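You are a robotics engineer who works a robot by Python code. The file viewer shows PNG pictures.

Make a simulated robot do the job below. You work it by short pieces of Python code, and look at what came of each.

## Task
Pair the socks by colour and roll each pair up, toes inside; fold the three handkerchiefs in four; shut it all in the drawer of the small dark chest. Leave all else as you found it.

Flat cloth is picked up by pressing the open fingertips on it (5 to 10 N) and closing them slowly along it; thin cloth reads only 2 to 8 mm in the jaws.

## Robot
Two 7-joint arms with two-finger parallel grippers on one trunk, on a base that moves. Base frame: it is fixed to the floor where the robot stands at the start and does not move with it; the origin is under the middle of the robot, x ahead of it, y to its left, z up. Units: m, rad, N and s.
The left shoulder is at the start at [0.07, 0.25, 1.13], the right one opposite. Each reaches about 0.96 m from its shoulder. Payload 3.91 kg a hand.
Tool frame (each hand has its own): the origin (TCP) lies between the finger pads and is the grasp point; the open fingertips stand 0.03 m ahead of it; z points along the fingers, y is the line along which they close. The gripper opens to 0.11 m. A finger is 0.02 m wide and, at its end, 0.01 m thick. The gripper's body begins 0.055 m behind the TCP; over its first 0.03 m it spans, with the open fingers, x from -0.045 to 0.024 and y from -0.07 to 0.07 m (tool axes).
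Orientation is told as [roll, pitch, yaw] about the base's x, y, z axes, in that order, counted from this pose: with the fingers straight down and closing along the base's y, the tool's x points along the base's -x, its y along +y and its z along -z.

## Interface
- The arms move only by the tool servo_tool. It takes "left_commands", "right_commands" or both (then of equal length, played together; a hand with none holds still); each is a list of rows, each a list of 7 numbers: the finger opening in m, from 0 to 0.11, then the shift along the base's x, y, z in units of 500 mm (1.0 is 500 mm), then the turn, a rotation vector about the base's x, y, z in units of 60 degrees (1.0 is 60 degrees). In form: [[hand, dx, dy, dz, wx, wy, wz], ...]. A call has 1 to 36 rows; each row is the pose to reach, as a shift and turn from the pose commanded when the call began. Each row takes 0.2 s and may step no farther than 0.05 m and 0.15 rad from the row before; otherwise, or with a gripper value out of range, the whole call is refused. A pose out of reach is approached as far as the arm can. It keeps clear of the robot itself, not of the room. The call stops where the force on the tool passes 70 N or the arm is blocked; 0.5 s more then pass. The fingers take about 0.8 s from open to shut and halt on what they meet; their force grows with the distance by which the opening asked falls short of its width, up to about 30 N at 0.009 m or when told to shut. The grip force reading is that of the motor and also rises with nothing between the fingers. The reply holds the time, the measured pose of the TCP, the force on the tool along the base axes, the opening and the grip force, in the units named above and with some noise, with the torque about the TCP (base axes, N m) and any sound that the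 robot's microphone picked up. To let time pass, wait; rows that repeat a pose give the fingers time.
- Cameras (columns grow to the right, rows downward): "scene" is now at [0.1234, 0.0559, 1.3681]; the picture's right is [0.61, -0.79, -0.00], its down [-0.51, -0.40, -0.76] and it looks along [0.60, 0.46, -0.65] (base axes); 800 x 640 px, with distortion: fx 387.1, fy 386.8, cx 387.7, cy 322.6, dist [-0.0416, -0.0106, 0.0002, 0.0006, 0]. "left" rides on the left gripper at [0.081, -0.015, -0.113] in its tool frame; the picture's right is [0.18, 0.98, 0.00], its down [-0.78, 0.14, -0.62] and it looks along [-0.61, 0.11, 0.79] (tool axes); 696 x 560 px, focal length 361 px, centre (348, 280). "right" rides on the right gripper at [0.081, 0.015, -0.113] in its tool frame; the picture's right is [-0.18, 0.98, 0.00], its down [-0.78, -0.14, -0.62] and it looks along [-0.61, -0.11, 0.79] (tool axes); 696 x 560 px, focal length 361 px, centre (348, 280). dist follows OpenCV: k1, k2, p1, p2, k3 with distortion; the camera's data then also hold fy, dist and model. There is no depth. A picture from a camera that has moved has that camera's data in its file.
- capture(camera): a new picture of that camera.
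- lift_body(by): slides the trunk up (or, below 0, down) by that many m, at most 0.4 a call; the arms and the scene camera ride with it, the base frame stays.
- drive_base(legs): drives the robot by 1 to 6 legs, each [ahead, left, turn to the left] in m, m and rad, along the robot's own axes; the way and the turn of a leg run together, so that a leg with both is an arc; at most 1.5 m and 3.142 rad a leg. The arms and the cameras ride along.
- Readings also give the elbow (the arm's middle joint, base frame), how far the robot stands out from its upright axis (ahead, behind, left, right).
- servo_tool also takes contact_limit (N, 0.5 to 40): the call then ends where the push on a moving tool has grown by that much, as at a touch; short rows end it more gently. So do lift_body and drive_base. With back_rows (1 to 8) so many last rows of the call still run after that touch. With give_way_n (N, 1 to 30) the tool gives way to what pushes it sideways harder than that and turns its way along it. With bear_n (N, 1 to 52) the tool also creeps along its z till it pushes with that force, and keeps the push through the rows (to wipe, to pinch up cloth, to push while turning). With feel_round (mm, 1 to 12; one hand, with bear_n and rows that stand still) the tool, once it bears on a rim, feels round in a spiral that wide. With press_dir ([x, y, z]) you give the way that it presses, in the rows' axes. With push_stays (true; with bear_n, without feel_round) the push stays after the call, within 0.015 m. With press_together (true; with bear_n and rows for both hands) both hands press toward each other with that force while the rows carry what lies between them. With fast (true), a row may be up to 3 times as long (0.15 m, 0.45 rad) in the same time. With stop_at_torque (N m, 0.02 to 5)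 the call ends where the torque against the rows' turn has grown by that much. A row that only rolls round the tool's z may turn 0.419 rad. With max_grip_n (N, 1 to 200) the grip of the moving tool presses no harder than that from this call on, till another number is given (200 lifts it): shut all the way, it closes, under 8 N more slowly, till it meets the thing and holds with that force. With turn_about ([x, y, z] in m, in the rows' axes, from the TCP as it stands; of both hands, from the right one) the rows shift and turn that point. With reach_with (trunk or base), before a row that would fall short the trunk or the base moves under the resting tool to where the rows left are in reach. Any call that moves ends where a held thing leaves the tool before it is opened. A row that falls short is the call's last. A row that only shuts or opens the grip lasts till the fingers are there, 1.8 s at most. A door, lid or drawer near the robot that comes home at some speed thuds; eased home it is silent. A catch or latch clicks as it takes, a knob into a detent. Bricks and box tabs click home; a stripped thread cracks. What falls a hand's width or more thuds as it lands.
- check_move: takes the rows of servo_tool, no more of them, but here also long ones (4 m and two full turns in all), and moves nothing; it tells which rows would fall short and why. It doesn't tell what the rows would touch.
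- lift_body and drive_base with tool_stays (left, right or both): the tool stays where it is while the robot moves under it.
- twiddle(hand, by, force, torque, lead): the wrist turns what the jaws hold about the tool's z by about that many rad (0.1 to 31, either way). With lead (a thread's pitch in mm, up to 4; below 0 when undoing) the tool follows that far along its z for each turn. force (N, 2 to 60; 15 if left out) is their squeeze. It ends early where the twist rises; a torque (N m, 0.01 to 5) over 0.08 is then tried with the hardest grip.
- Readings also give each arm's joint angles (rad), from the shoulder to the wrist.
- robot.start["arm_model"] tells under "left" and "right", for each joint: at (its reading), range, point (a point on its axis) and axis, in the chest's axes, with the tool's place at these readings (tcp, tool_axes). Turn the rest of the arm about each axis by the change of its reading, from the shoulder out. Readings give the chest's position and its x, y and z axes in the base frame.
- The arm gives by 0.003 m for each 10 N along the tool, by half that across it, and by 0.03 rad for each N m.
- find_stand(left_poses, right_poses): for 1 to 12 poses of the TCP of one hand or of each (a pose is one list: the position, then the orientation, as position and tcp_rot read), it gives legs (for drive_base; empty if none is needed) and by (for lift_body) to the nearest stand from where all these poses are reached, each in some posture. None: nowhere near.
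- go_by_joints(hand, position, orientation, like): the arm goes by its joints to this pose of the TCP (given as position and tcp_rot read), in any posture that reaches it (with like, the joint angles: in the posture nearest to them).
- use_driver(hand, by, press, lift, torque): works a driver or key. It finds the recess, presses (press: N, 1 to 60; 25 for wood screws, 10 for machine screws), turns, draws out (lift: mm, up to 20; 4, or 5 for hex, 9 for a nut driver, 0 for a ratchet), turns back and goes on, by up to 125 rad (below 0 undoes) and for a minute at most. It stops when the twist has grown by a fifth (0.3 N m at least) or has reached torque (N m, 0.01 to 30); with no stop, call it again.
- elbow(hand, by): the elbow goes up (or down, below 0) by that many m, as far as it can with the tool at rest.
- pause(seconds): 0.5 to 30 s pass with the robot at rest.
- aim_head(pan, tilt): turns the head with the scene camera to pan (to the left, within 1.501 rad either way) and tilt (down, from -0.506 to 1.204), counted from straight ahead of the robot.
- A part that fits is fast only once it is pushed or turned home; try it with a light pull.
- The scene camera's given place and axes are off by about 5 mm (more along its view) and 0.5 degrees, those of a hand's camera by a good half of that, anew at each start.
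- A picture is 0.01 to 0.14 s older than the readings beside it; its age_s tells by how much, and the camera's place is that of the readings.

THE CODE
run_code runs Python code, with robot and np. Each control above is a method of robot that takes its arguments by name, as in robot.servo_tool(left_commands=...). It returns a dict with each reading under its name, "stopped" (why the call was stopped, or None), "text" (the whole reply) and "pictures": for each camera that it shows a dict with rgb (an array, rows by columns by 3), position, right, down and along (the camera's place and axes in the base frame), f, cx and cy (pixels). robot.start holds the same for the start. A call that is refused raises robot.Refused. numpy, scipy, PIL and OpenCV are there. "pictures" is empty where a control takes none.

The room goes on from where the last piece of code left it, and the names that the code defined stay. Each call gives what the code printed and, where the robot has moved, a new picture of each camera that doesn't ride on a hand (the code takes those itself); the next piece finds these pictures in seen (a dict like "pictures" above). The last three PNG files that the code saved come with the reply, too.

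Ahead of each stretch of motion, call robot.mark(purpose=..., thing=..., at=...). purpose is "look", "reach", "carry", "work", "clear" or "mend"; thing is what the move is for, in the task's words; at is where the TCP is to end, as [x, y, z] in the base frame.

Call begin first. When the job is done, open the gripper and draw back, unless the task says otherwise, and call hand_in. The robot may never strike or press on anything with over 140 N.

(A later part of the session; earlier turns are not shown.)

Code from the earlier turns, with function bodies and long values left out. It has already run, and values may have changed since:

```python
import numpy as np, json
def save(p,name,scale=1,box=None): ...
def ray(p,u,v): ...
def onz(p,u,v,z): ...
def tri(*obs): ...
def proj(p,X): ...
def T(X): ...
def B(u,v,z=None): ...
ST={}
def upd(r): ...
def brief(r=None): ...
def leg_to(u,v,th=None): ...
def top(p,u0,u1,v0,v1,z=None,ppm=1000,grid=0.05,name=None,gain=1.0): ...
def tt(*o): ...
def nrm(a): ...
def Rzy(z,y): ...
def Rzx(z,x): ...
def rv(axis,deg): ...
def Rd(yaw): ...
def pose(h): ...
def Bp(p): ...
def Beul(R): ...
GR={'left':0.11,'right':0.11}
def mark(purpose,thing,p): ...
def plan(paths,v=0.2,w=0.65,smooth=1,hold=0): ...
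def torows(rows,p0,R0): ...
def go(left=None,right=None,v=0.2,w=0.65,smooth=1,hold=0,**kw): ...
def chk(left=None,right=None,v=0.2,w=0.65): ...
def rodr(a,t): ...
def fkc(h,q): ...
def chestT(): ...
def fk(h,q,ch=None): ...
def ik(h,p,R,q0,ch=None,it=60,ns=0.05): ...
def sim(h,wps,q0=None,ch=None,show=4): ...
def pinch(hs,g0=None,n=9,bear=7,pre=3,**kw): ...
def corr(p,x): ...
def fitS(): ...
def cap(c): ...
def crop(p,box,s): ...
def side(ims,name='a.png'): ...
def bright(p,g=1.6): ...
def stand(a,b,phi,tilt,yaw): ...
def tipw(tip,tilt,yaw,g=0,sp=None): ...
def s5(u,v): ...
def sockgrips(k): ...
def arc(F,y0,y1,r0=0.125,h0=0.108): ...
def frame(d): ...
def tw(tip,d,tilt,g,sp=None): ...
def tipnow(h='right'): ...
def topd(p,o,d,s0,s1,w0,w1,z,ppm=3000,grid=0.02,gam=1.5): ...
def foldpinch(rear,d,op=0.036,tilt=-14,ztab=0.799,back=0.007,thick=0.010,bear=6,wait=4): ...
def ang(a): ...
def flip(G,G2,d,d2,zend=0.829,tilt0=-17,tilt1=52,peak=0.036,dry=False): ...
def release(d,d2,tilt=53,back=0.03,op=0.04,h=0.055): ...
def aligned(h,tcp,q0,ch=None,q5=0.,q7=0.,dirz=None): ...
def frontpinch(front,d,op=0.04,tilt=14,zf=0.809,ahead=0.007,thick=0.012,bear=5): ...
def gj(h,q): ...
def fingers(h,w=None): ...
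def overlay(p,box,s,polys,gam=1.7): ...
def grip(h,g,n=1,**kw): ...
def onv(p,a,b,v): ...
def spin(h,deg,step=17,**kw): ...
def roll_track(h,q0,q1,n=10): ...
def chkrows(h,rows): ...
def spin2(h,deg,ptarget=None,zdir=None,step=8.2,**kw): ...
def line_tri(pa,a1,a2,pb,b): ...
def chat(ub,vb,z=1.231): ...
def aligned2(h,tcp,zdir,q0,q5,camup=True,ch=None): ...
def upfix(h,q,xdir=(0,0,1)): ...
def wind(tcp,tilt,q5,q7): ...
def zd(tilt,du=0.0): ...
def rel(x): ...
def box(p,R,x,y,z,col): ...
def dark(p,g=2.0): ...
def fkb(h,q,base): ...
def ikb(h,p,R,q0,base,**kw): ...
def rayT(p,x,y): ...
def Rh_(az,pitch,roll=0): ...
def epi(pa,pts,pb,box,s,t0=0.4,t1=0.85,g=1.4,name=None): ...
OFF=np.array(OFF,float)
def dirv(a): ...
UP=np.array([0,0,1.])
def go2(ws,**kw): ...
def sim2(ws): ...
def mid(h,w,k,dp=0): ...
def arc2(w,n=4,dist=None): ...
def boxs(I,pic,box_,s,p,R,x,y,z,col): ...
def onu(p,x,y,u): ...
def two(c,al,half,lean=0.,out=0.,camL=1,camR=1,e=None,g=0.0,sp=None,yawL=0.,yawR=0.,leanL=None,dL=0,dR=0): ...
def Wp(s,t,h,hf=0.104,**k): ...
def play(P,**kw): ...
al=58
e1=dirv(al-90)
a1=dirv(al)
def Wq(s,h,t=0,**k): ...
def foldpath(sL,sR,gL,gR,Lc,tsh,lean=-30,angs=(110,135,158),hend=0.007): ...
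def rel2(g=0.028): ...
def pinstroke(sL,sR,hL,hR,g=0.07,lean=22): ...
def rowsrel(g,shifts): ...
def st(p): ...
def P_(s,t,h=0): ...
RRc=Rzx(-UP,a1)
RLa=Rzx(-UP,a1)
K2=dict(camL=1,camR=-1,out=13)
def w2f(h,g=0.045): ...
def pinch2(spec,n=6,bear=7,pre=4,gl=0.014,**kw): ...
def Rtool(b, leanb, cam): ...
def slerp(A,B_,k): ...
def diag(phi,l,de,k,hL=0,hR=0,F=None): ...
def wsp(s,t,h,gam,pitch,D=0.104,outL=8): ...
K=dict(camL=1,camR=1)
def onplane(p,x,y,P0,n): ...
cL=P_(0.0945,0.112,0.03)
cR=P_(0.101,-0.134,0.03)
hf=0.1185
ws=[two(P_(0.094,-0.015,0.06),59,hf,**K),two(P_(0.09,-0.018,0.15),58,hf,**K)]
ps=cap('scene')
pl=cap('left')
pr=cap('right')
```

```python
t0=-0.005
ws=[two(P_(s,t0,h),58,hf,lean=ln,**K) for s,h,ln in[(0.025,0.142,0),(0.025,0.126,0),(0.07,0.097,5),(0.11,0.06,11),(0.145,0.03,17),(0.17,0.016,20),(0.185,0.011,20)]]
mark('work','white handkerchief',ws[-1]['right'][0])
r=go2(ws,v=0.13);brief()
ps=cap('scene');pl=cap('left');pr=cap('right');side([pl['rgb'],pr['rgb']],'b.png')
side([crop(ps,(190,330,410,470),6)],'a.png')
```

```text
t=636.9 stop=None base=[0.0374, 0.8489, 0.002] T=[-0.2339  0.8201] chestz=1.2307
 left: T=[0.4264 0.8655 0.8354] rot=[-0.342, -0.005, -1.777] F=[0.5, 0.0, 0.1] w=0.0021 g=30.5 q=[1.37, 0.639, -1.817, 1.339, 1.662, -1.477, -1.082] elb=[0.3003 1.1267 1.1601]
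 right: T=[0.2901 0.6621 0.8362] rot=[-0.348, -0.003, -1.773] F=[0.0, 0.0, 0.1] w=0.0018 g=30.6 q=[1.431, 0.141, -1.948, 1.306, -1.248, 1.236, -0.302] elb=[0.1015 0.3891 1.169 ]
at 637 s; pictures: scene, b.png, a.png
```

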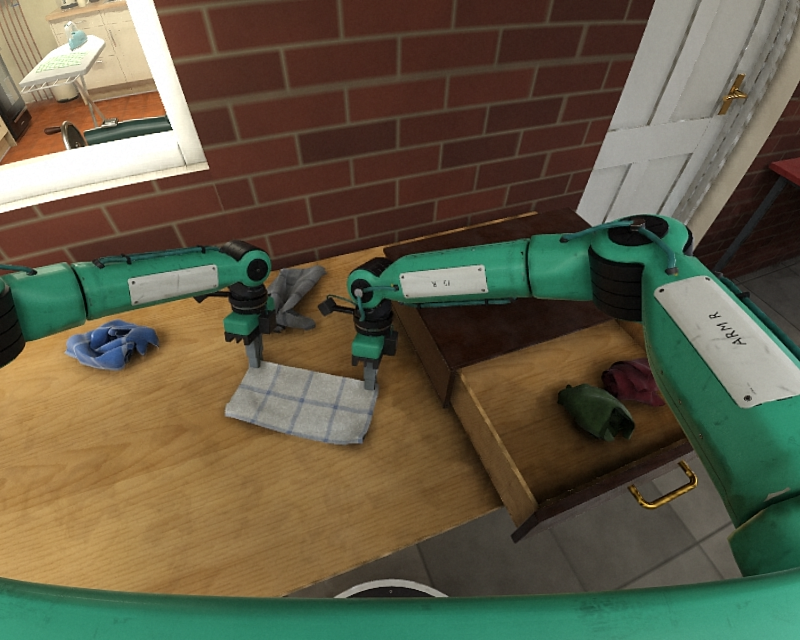

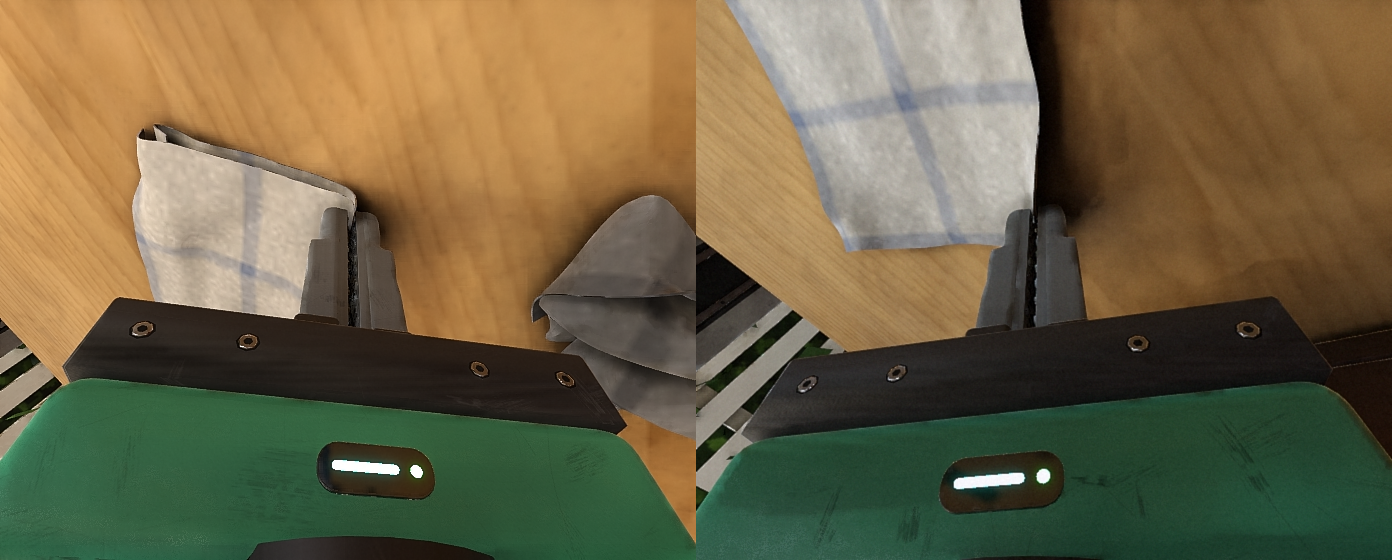

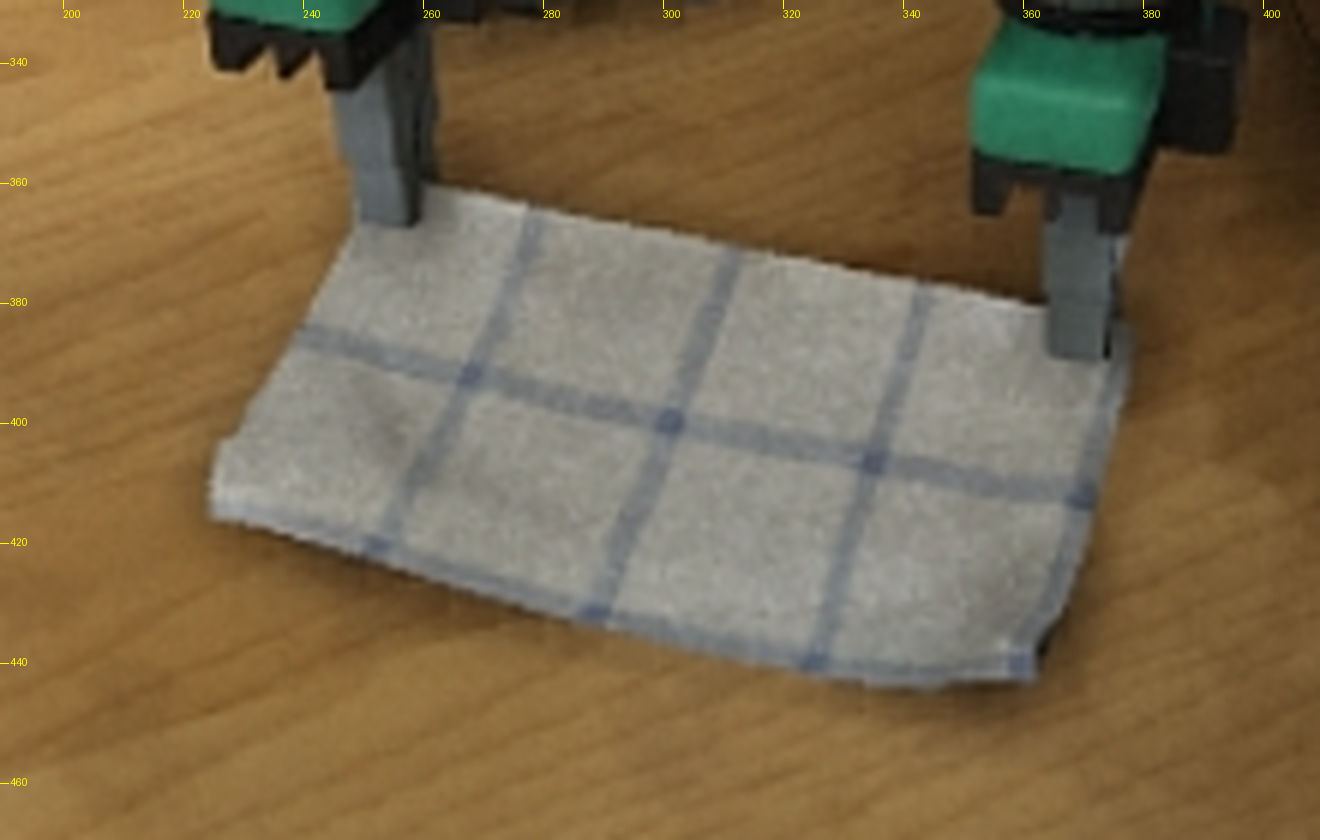

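```python
sc_=0.135
wm=two(P_(sc_,t0,0.06),al+90,0.055,g=0.045,dL=0.07*a1,dR=-0.07*a1,**K2)
ws=rel2(0.024)+[wm]
mark('clear','white handkerchief',wm['right'][0])
r=go2(ws);brief()
ps=cap('scene');pl=cap('left');pr=cap('right')
side([top(ps,0.1,0.48,0.62,1.02,z=0.8,ppm=2000)],'a.png');side([pl['rgb'],pr['rgb']],'b.png')
```

```text
t=641.5 stop=None base=[0.0374, 0.8489, 0.002] T=[-0.2339  0.8201] chestz=1.232
 left: T=[0.2963 0.8899 0.8851] rot=[-0.005, -0.227, -0.202] F=[0.2, -0.3, 0.0] w=0.0459 g=0.0 q=[1.339, 1.031, -1.791, 2.183, 1.014, -1.185, 1.077] elb=[0.2351 1.2678 1.1768]
 right: T=[0.3175 0.7011 0.8874] rot=[0.005, -0.227, 2.936] F=[-0.1, -0.3, -0.1] w=0.0456 g=0.1 q=[1.627, 0.005, -2.093, 1.309, -1.119, 1.129, 1.332] elb=[0.1255 0.4365 1.244 ]
at 642 s; pictures: scene, a.png, b.png
```

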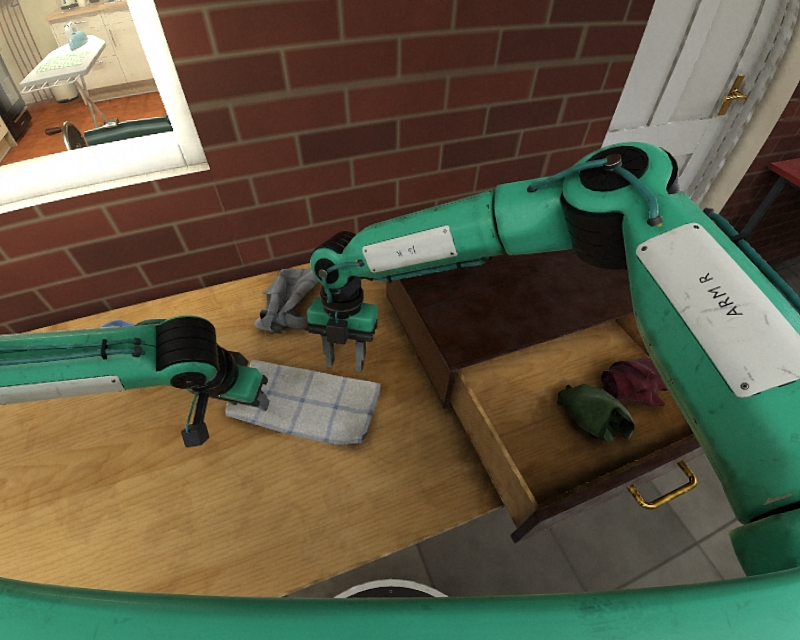

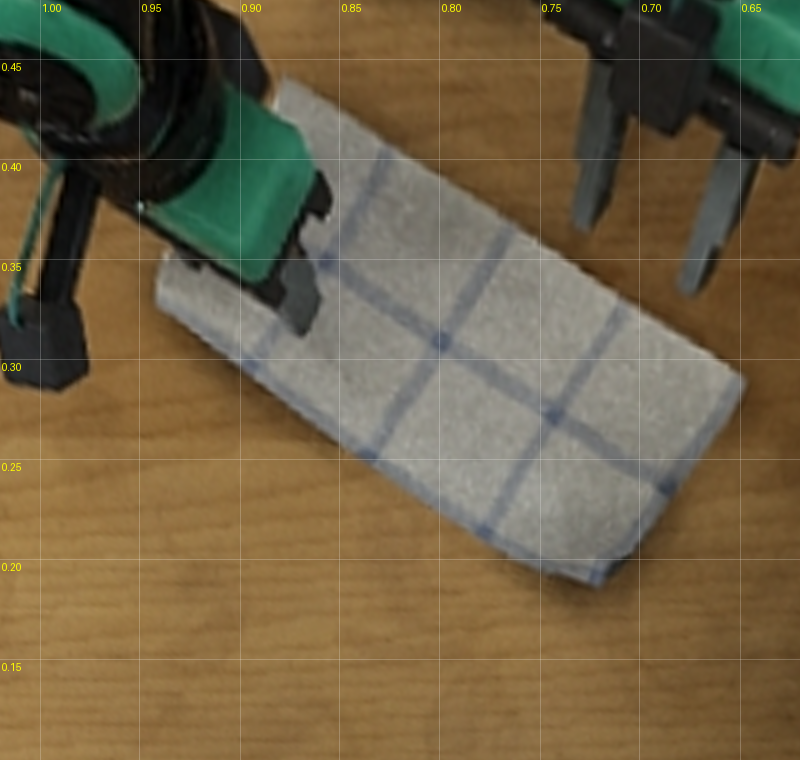

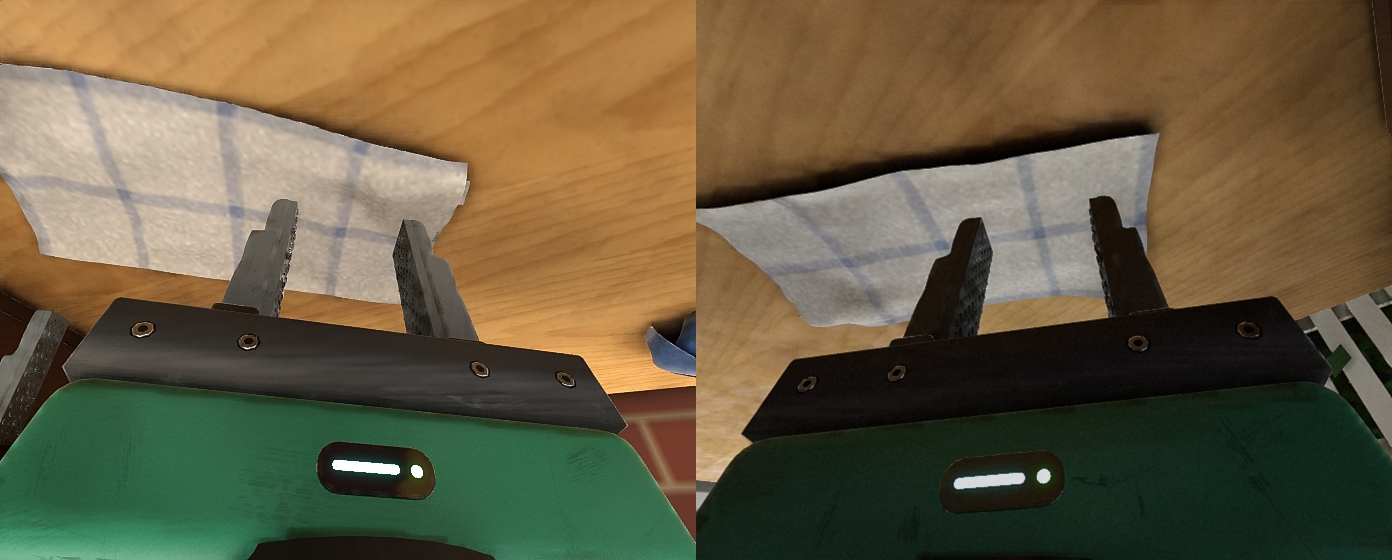

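```python
for n,x,y,z in[('mid hem',226,101,0.803),('c',236,212,0.802),('mid crease',238,279,0.805),('left hem corner',468,163,0.81),('crease right',42,254,0.805),('crease left',400,303,0.805)]: print('L',n,st(T(onz(pl,x,y,z))))
for n,x,y,z in[('mid crease',203,171,0.804),('crease right',463,133,0.804),('c',247,247,0.802),('q',343,235,0.802)]: print('R',n,st(T(onz(pr,x,y,z))))
```

```text
L mid hem [0.066  0.0074 0.005 ]
L c [0.1371 0.0075 0.004 ]
L mid crease [0.2024 0.0057 0.007 ]
L left hem corner [0.0701 0.1312 0.012 ]
L crease right [ 0.2063 -0.1361  0.007 ]
L crease left [0.2034 0.1346 0.007 ]
R mid crease [ 0.1996 -0.0005  0.006 ]
R crease right [ 0.1938 -0.1415  0.006 ]
R c [ 0.1367 -0.      0.004 ]
R q [ 0.1336 -0.0667  0.004 ]
at 642 s; pictures: none, as the robot has not moved
```

```python
def w2f(h,g=0.045): return two(P_(0.132,-0.005,h),al+90,0.049,g=g,**K2)
w=w2f(0.028);w_=w2f(0.008)
mark('reach','white handkerchief',w_['right'][0])
r=go2([w,{h:w_[h]+(0.05,) for h in w_}],v=0.15)
r=pinch2({'left':[0,0,0],'right':[0,0,0]},n=6,bear=7,pre=3,press_dir=[0,0,-1],max_grip_n=26);print(ST['left_width'],ST['left_gripper_force'],ST['right_width'],ST['right_gripper_force'])
pl=cap('left');pr=cap('right');side([pl['rgb'],pr['rgb']],'b.png')
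side([crop(pl,(290,160,410,280),6),crop({'rgb':np.clip(pr['rgb']*1.8,0,255)},(280,160,400,280),6)],'a.png')
```

```text
0.0021 29.9 0.0018 29.7
at 649 s; pictures: scene, b.png, a.png
```

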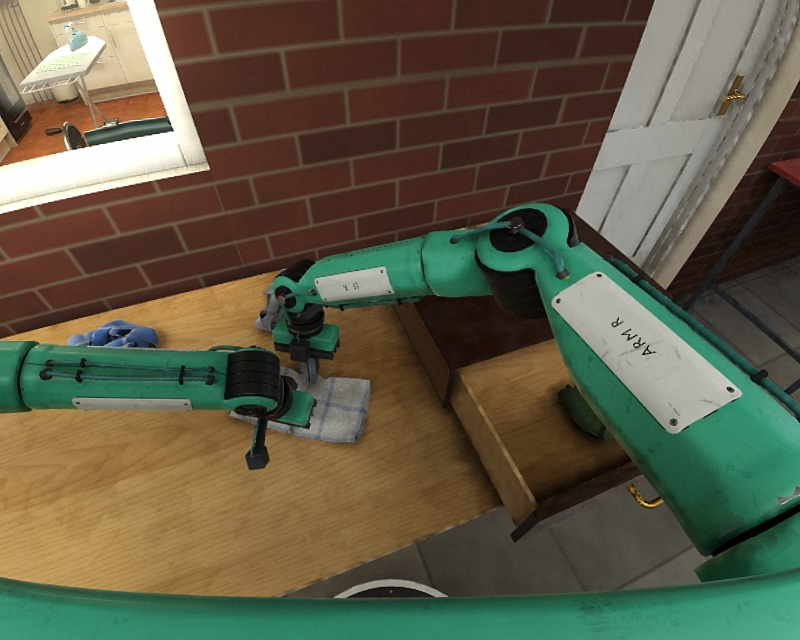

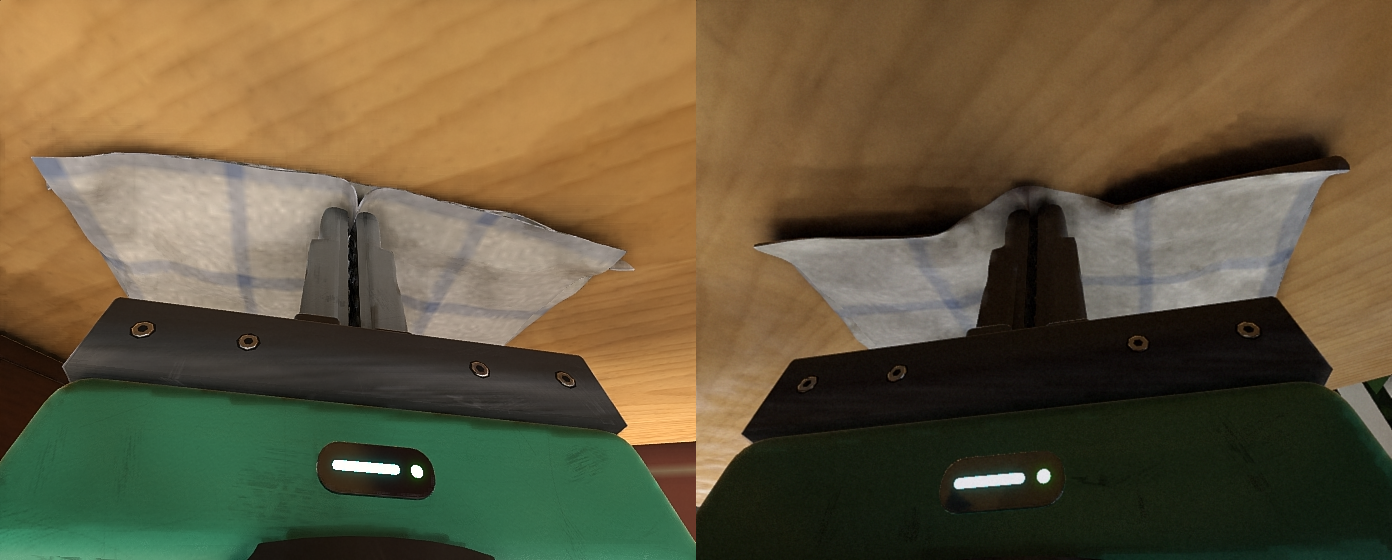

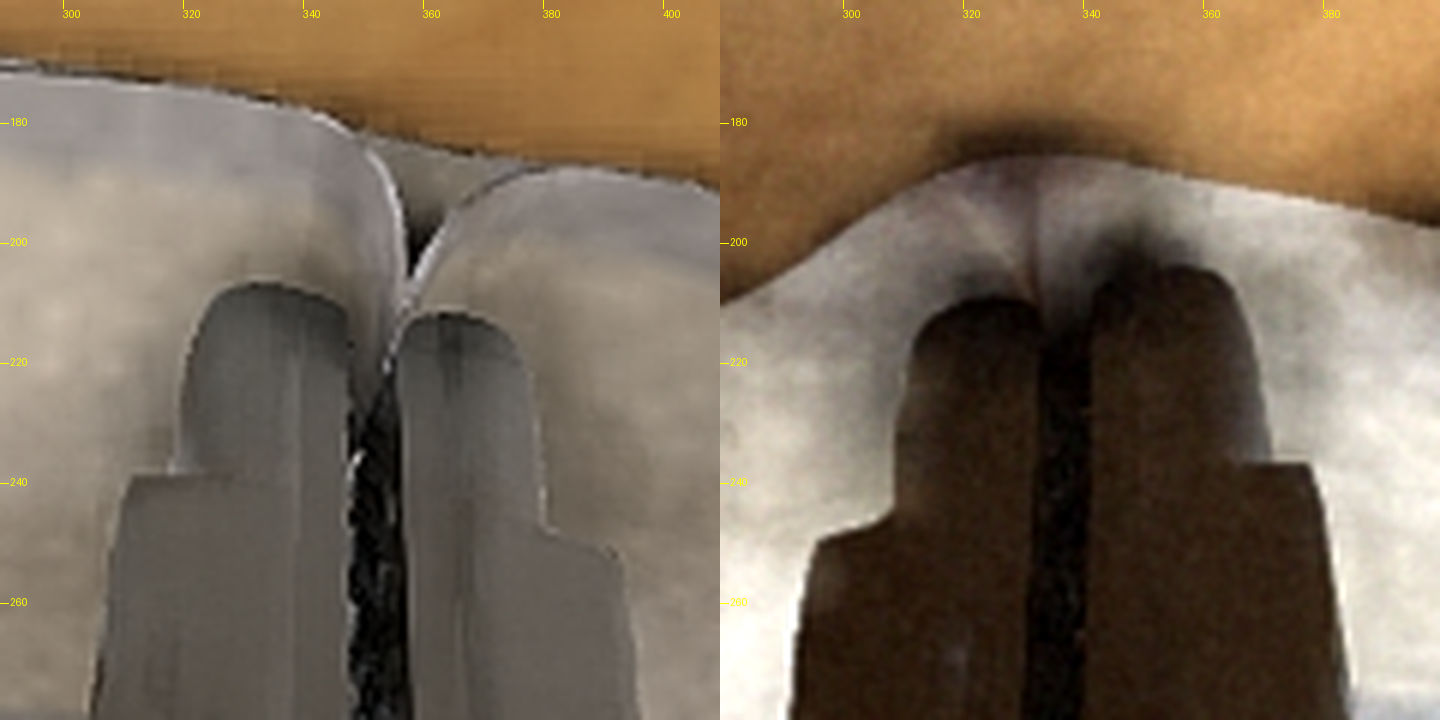

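```python
side([crop(pl,(20,130,360,250),4.6)],'a.png');side([crop(pl,(330,160,660,290),4.6)],'b.png');side([crop({'rgb':np.clip(pr['rgb']*1.5,0,255)},(40,130,670,340),2.5)],'c.png')
for x,y,z in[(33,157,0.81),(48,188,0.80),(625,250,0.81),(635,268,0.80)]: print(st(T(onz(pl,x,y,z))))
for x,y,z in[(58,246,0.81),(653,168,0.81)]: print(st(T(onz(pr,x,y,z))))
```

```text
[ 0.0721 -0.1157  0.012 ]
[ 0.0953 -0.1261  0.002 ]
[0.0715 0.1207 0.012 ]
[0.0897 0.1464 0.002 ]
[0.2052 0.1149 0.012 ]
[ 0.1952 -0.1218  0.012 ]
at 649 s; pictures: a.png, b.png, c.png
```

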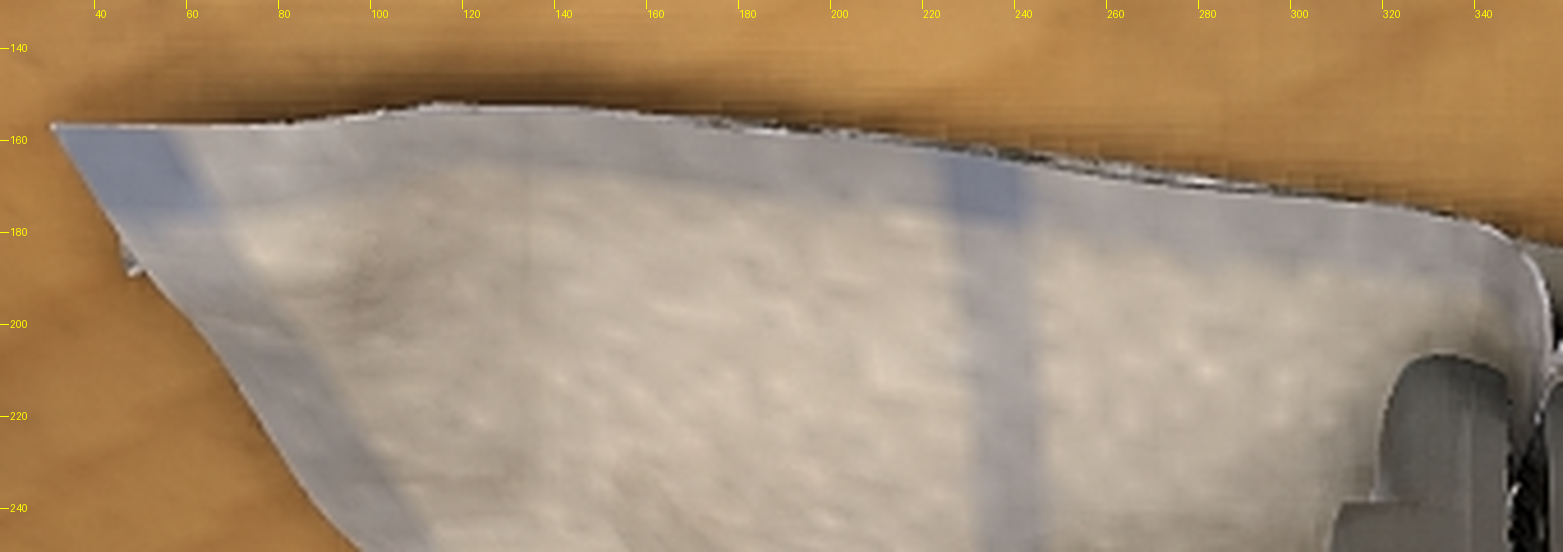

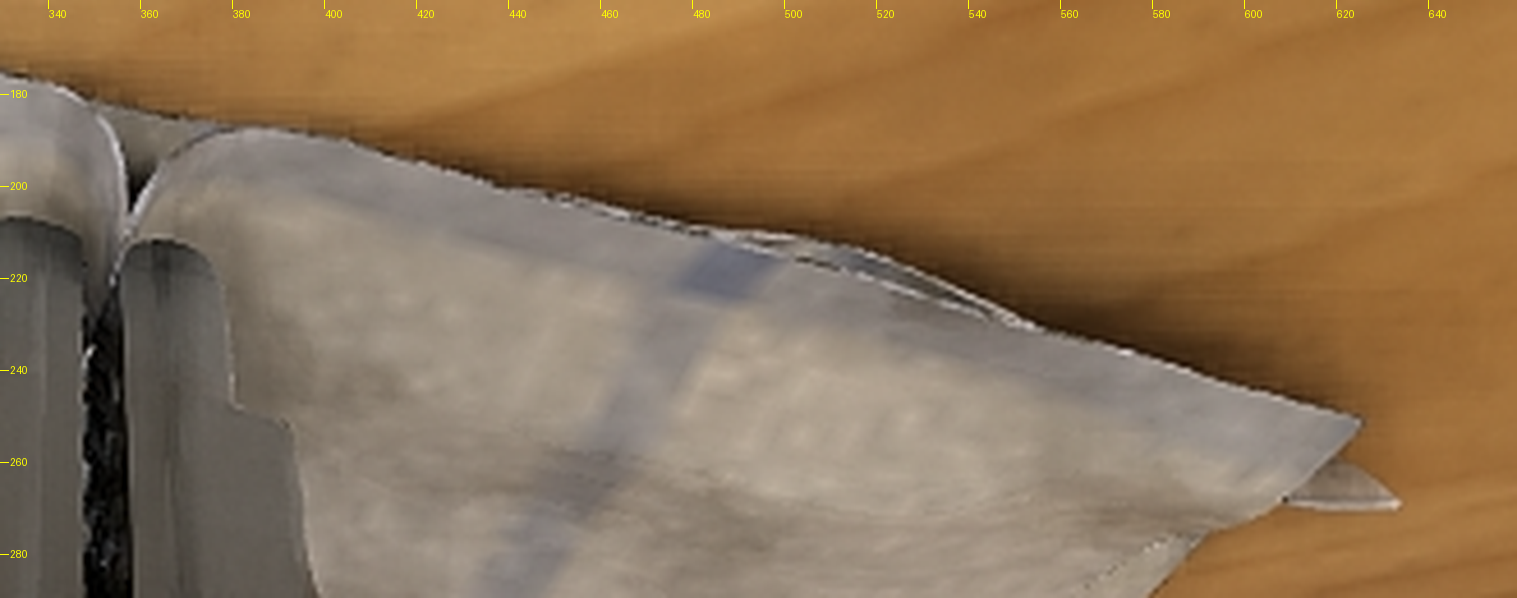

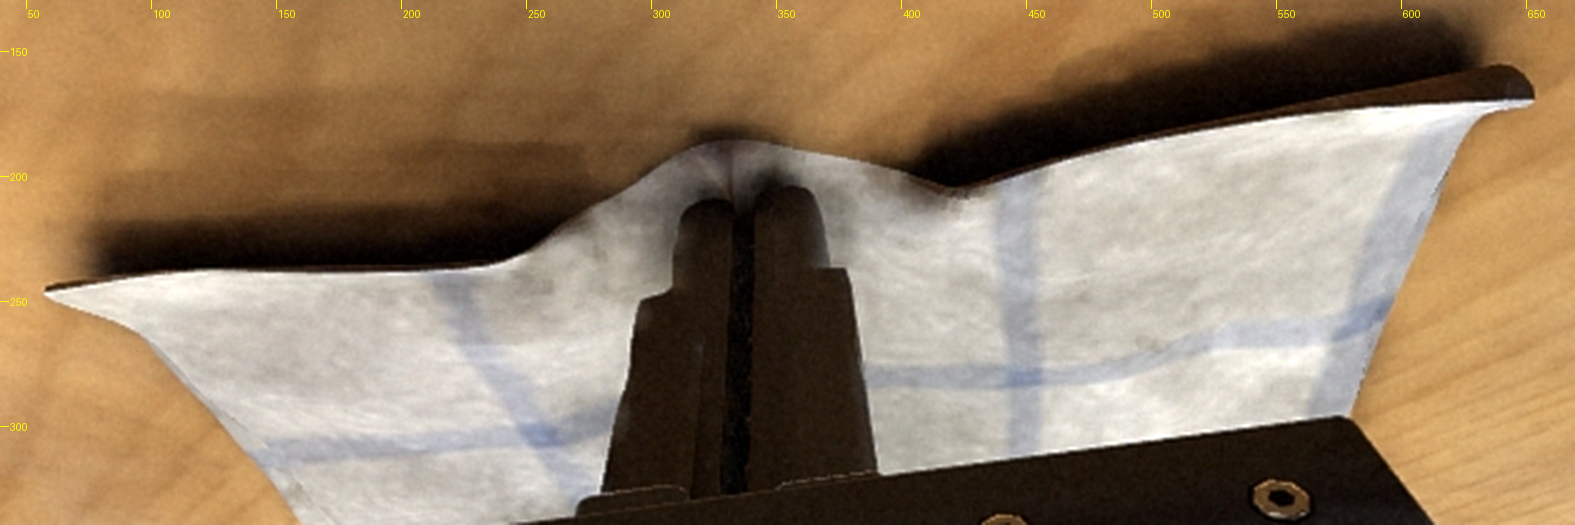

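```python
mark('mend','white handkerchief',pose('right')[0])
rows=[[g,0,0,0,0,0,0] for g in(0.014,0.024,0.034,0.044,0.044)]
r=upd(robot.servo_tool(left_commands=rows,right_commands=rows));GR['left']=GR['right']=0.044;brief()
pl=cap('left');pr=cap('right');side([pl['rgb'],pr['rgb']],'b.png')
```

```text
t=650.5 stop=None base=[0.0374, 0.8489, 0.002] T=[-0.2339  0.8201] chestz=1.2316
 left: T=[0.2639 0.8276 0.831 ] rot=[0.0, -0.22, -0.211] F=[-0.2, 0.0, 1.9] w=0.0435 g=0.1 q=[1.23, 0.822, -1.817, 2.112, 0.878, -1.208, 1.25] elb=[0.2666 1.1998 1.132 ]
 right: T=[0.3476 0.7668 0.8297] rot=[-0.002, -0.225, 2.932] F=[0.2, -0.3, 0.6] w=0.0444 g=0.0 q=[1.475, -0.192, -2.098, 1.009, -1.127, 1.141, 1.279] elb=[0.1405 0.5151 1.1851]
at 650 s; pictures: scene, b.png
```

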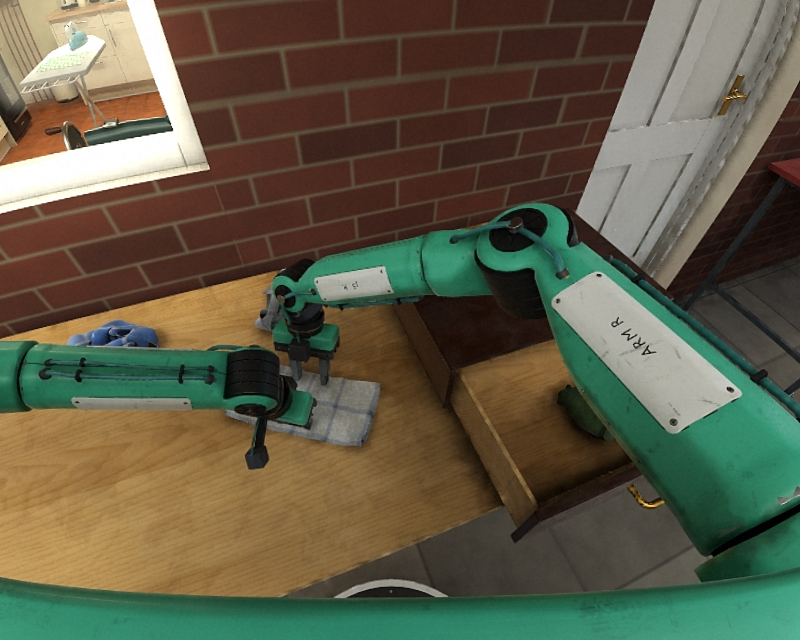

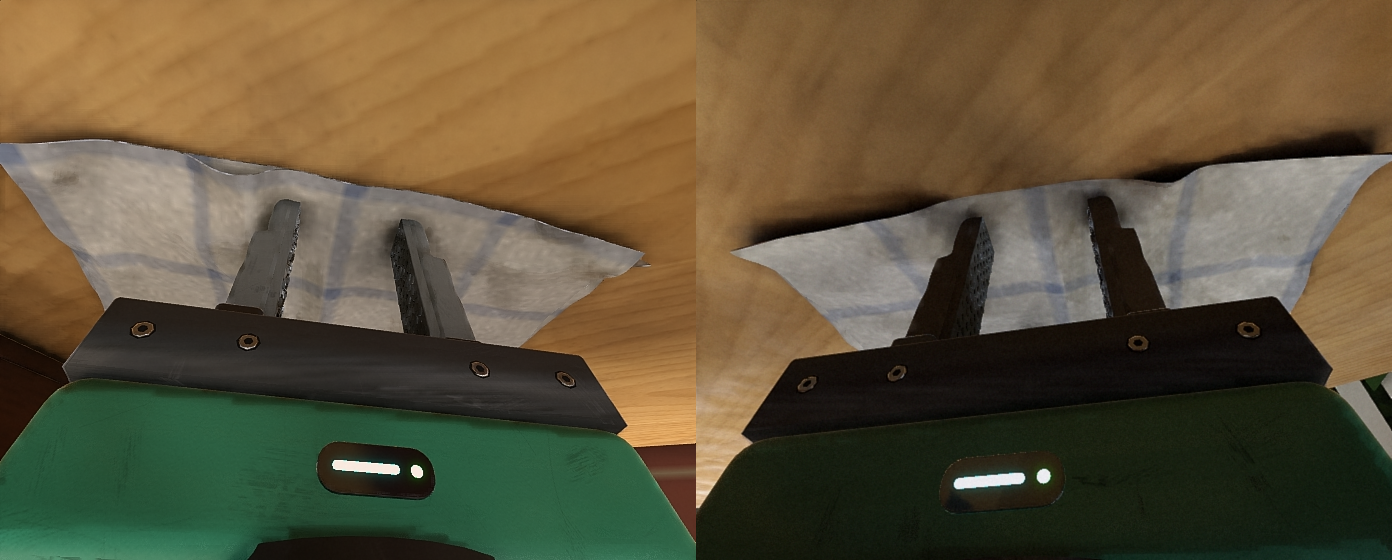

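```python
for x,y in[(265,198),(340,182),(420,178)]: print(st(T(onz(pr,x,y,0.801))))
sC=st(T(onz(pr,340,182,0.801)))[0];print(st(tipnow('right')))
dS=sC+0.002-0.0098-st(tipnow('right'))[0];print(dS)
pL,RL_=pose('left');pR,RR_=pose('right')
r=go(left=[(pL+0.01*UP,None,0.045,0.05),(pL+0.018*UP,None,0.045),(pL+0.02*UP,None,0.045,0.04)],right=[(pR+0.012*UP,None,0.045),(pR+0.012*UP+dS*e1,None,0.045),(pR+0.003*UP+dS*e1,None,0.045)],v=0.06,smooth=0)
r=pinch2({'right':[0,0,0]},n=6,bear=9,pre=3,press_dir=[0,0,-1],max_grip_n=26);print(ST['right_width'],ST['right_gripper_force'])
pl=cap('left');pr=cap('right');side([pl['rgb'],pr['rgb']],'b.png')
side([crop(pl,(260,130,440,280),5),crop({'rgb':np.clip(pr['rgb']*1.8,0,255)},(280,160,400,280),6)],'a.png')
```

```text
[0.205  0.0247 0.003 ]
[ 0.2063 -0.0069  0.003 ]
[ 0.2016 -0.0384  0.003 ]
[ 0.1816 -0.0039  0.0025]
0.0169
0.0021 30.0
at 656 s; pictures: scene, b.png, a.png
```

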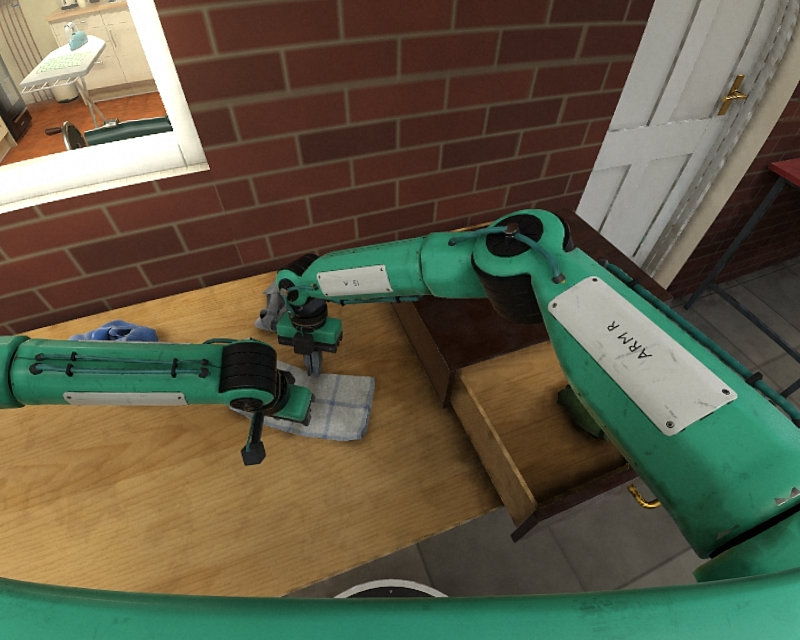

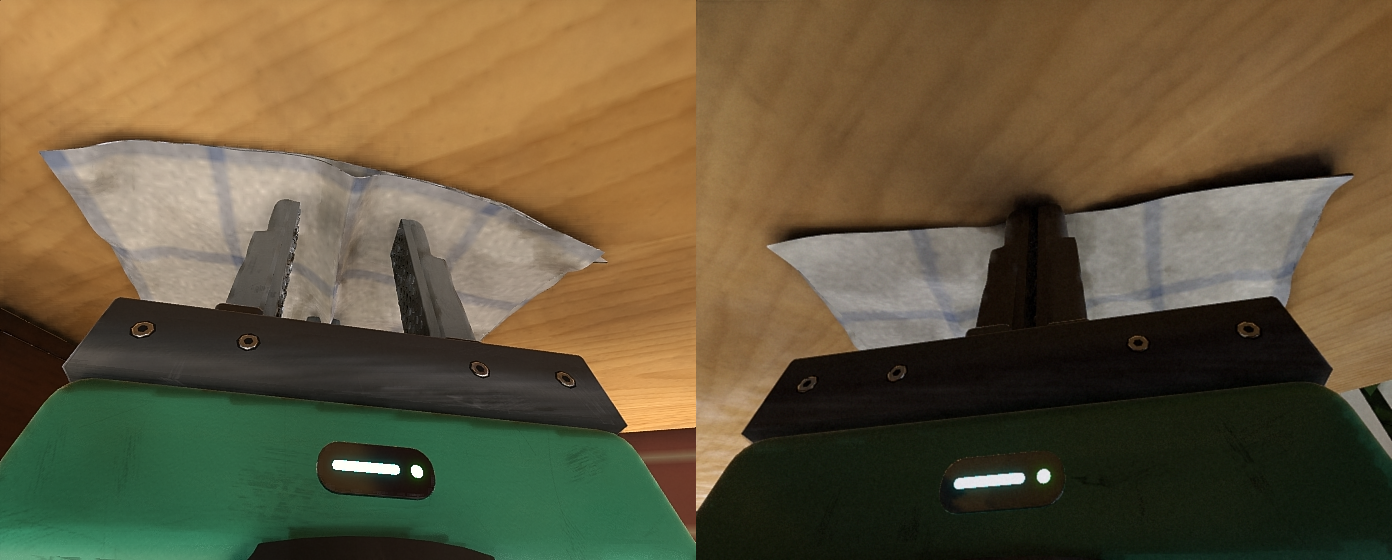

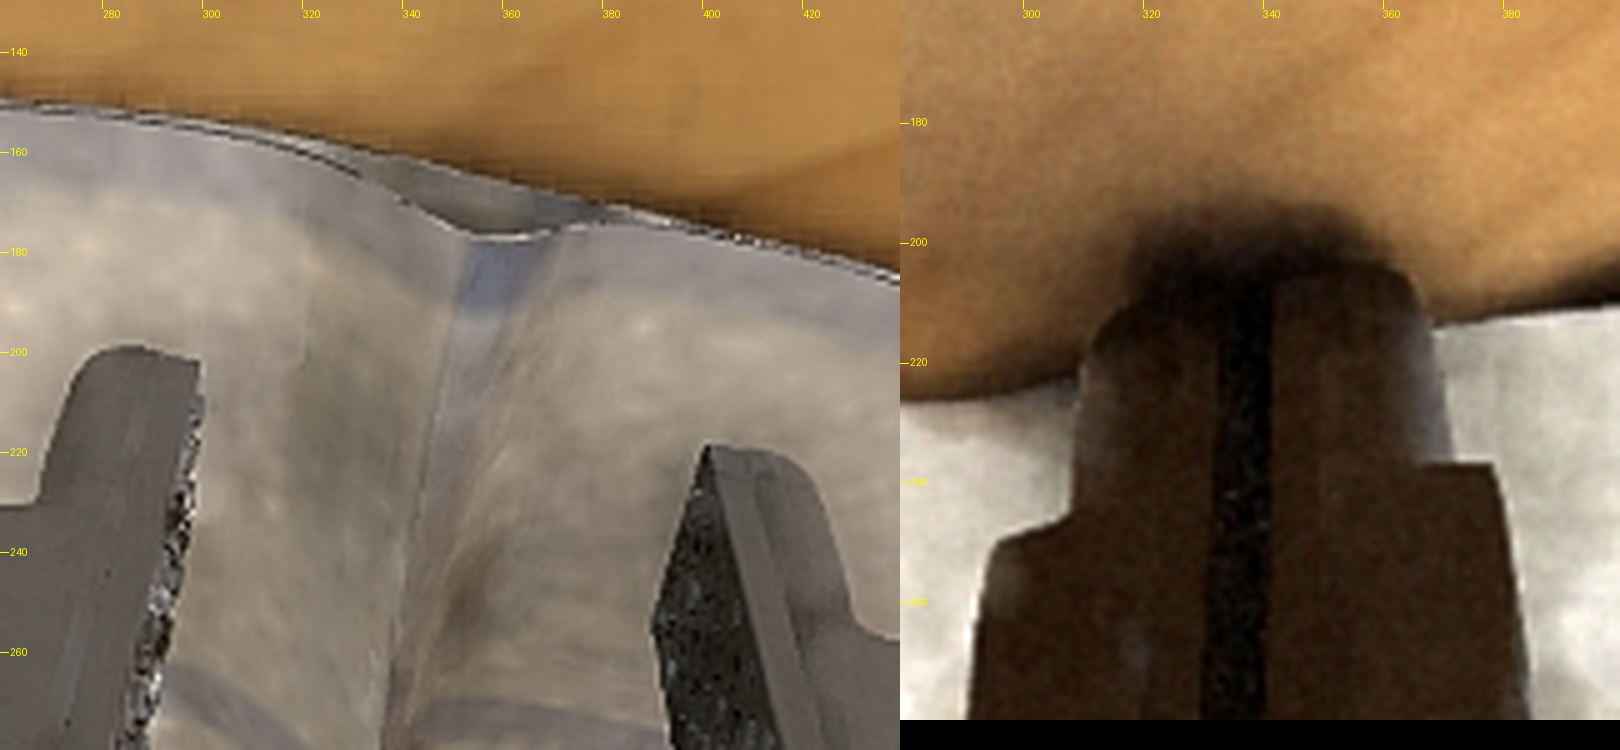

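```python
r=go(right=[(pose('right')[0]+0.02*UP-0.004*e1,None,0.0,0.05)],smooth=0);print(ST['right_width'],st(tipnow('right')))
pl=cap('left');pr=cap('right');side([pl['rgb'],pr['rgb']],'b.png')
side([crop(pl,(260,130,440,280),5),crop({'rgb':np.clip(pr['rgb']*1.8,0,255)},(280,160,400,280),6)],'a.png')
```

```text
0.0021 [ 0.1934 -0.005   0.0174]
at 657 s; pictures: scene, b.png, a.png
```

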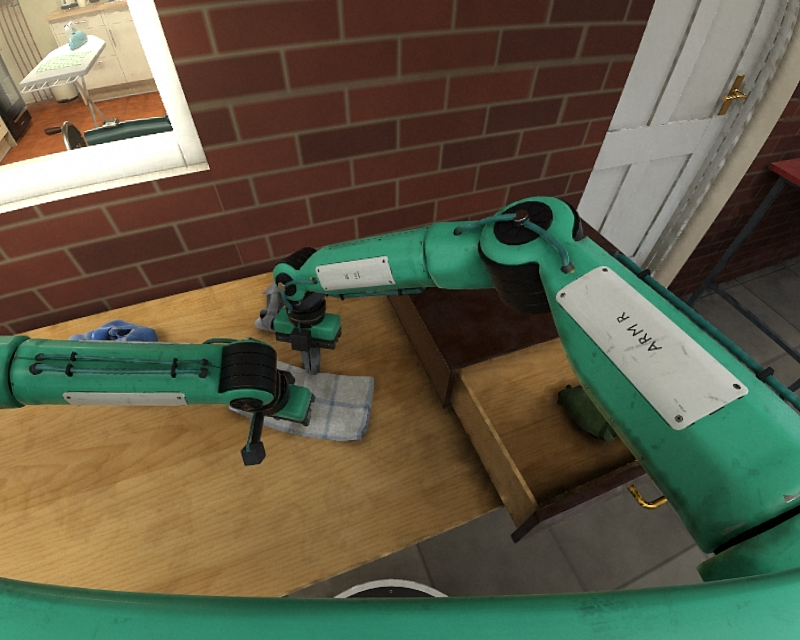

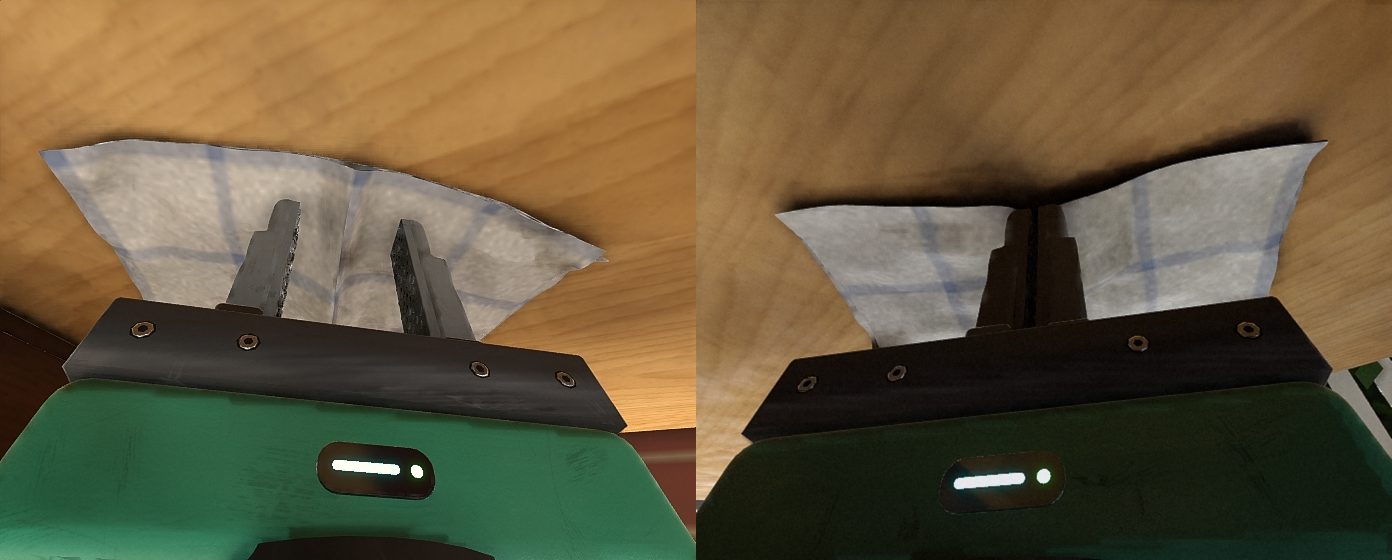

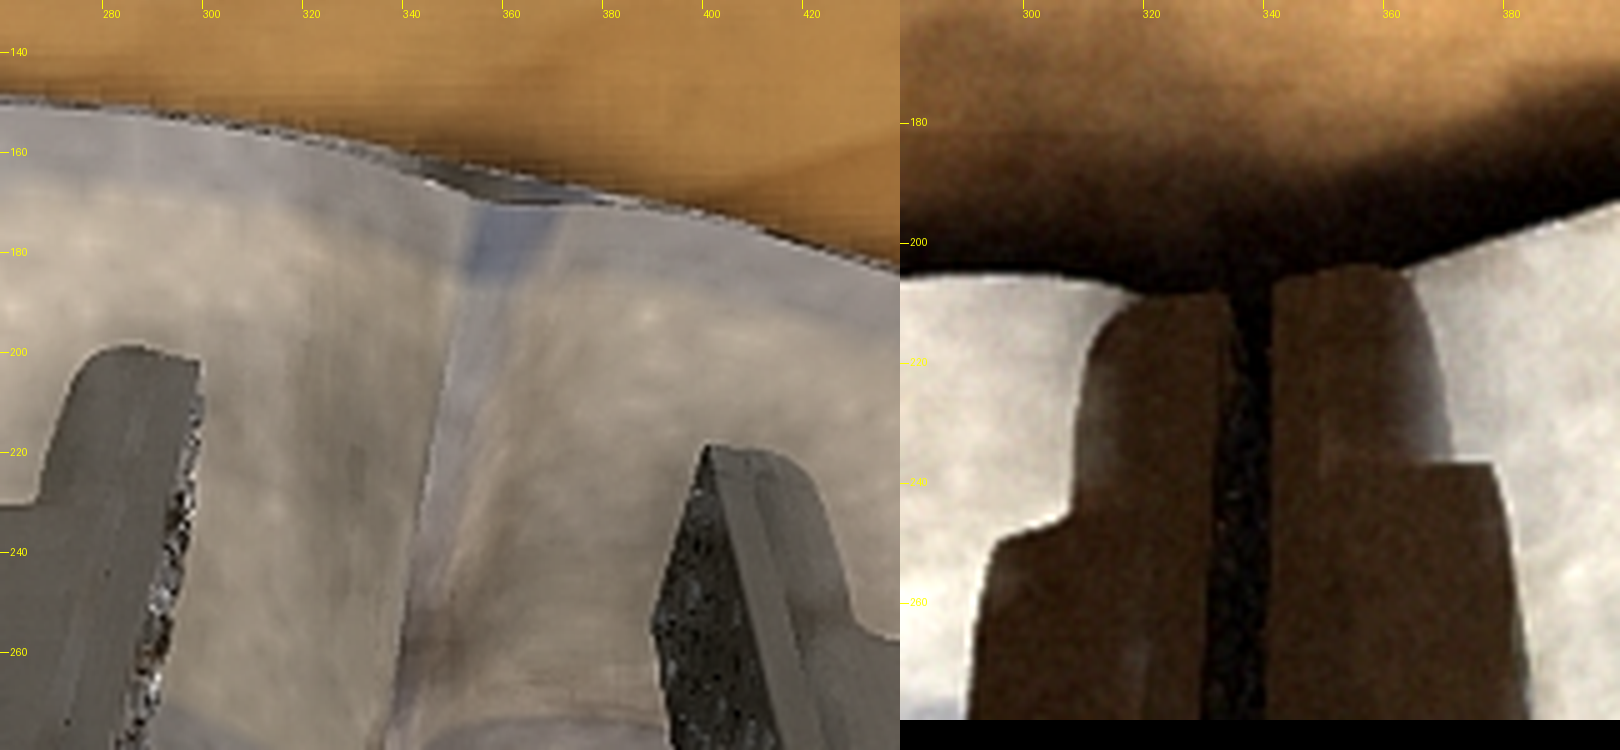

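```python
print(st(T(onz(pl,362,168,0.802))),st(tipnow('left')))
pL=pose('left')[0];tl=tipnow('left')
r=go(left=[(pL+0.003*e1+(0.798+0.007-tl[2])*UP,None,0.045,0.05)],smooth=0)
r=pinch2({'left':[0,0,0]},n=6,bear=9,pre=3,press_dir=[0,0,-1],max_grip_n=26);print(ST['left_width'],ST['left_gripper_force'])
pl=cap('left');pr=cap('right');side([pl['rgb'],pr['rgb']],'b.png')
side([crop(pl,(260,130,440,280),6)],'a.png')
```

```text
[0.0695 0.0052 0.004 ] [0.091  0.0029 0.0206]
0.0021 29.8
at 667 s; pictures: scene, b.png, a.png
```

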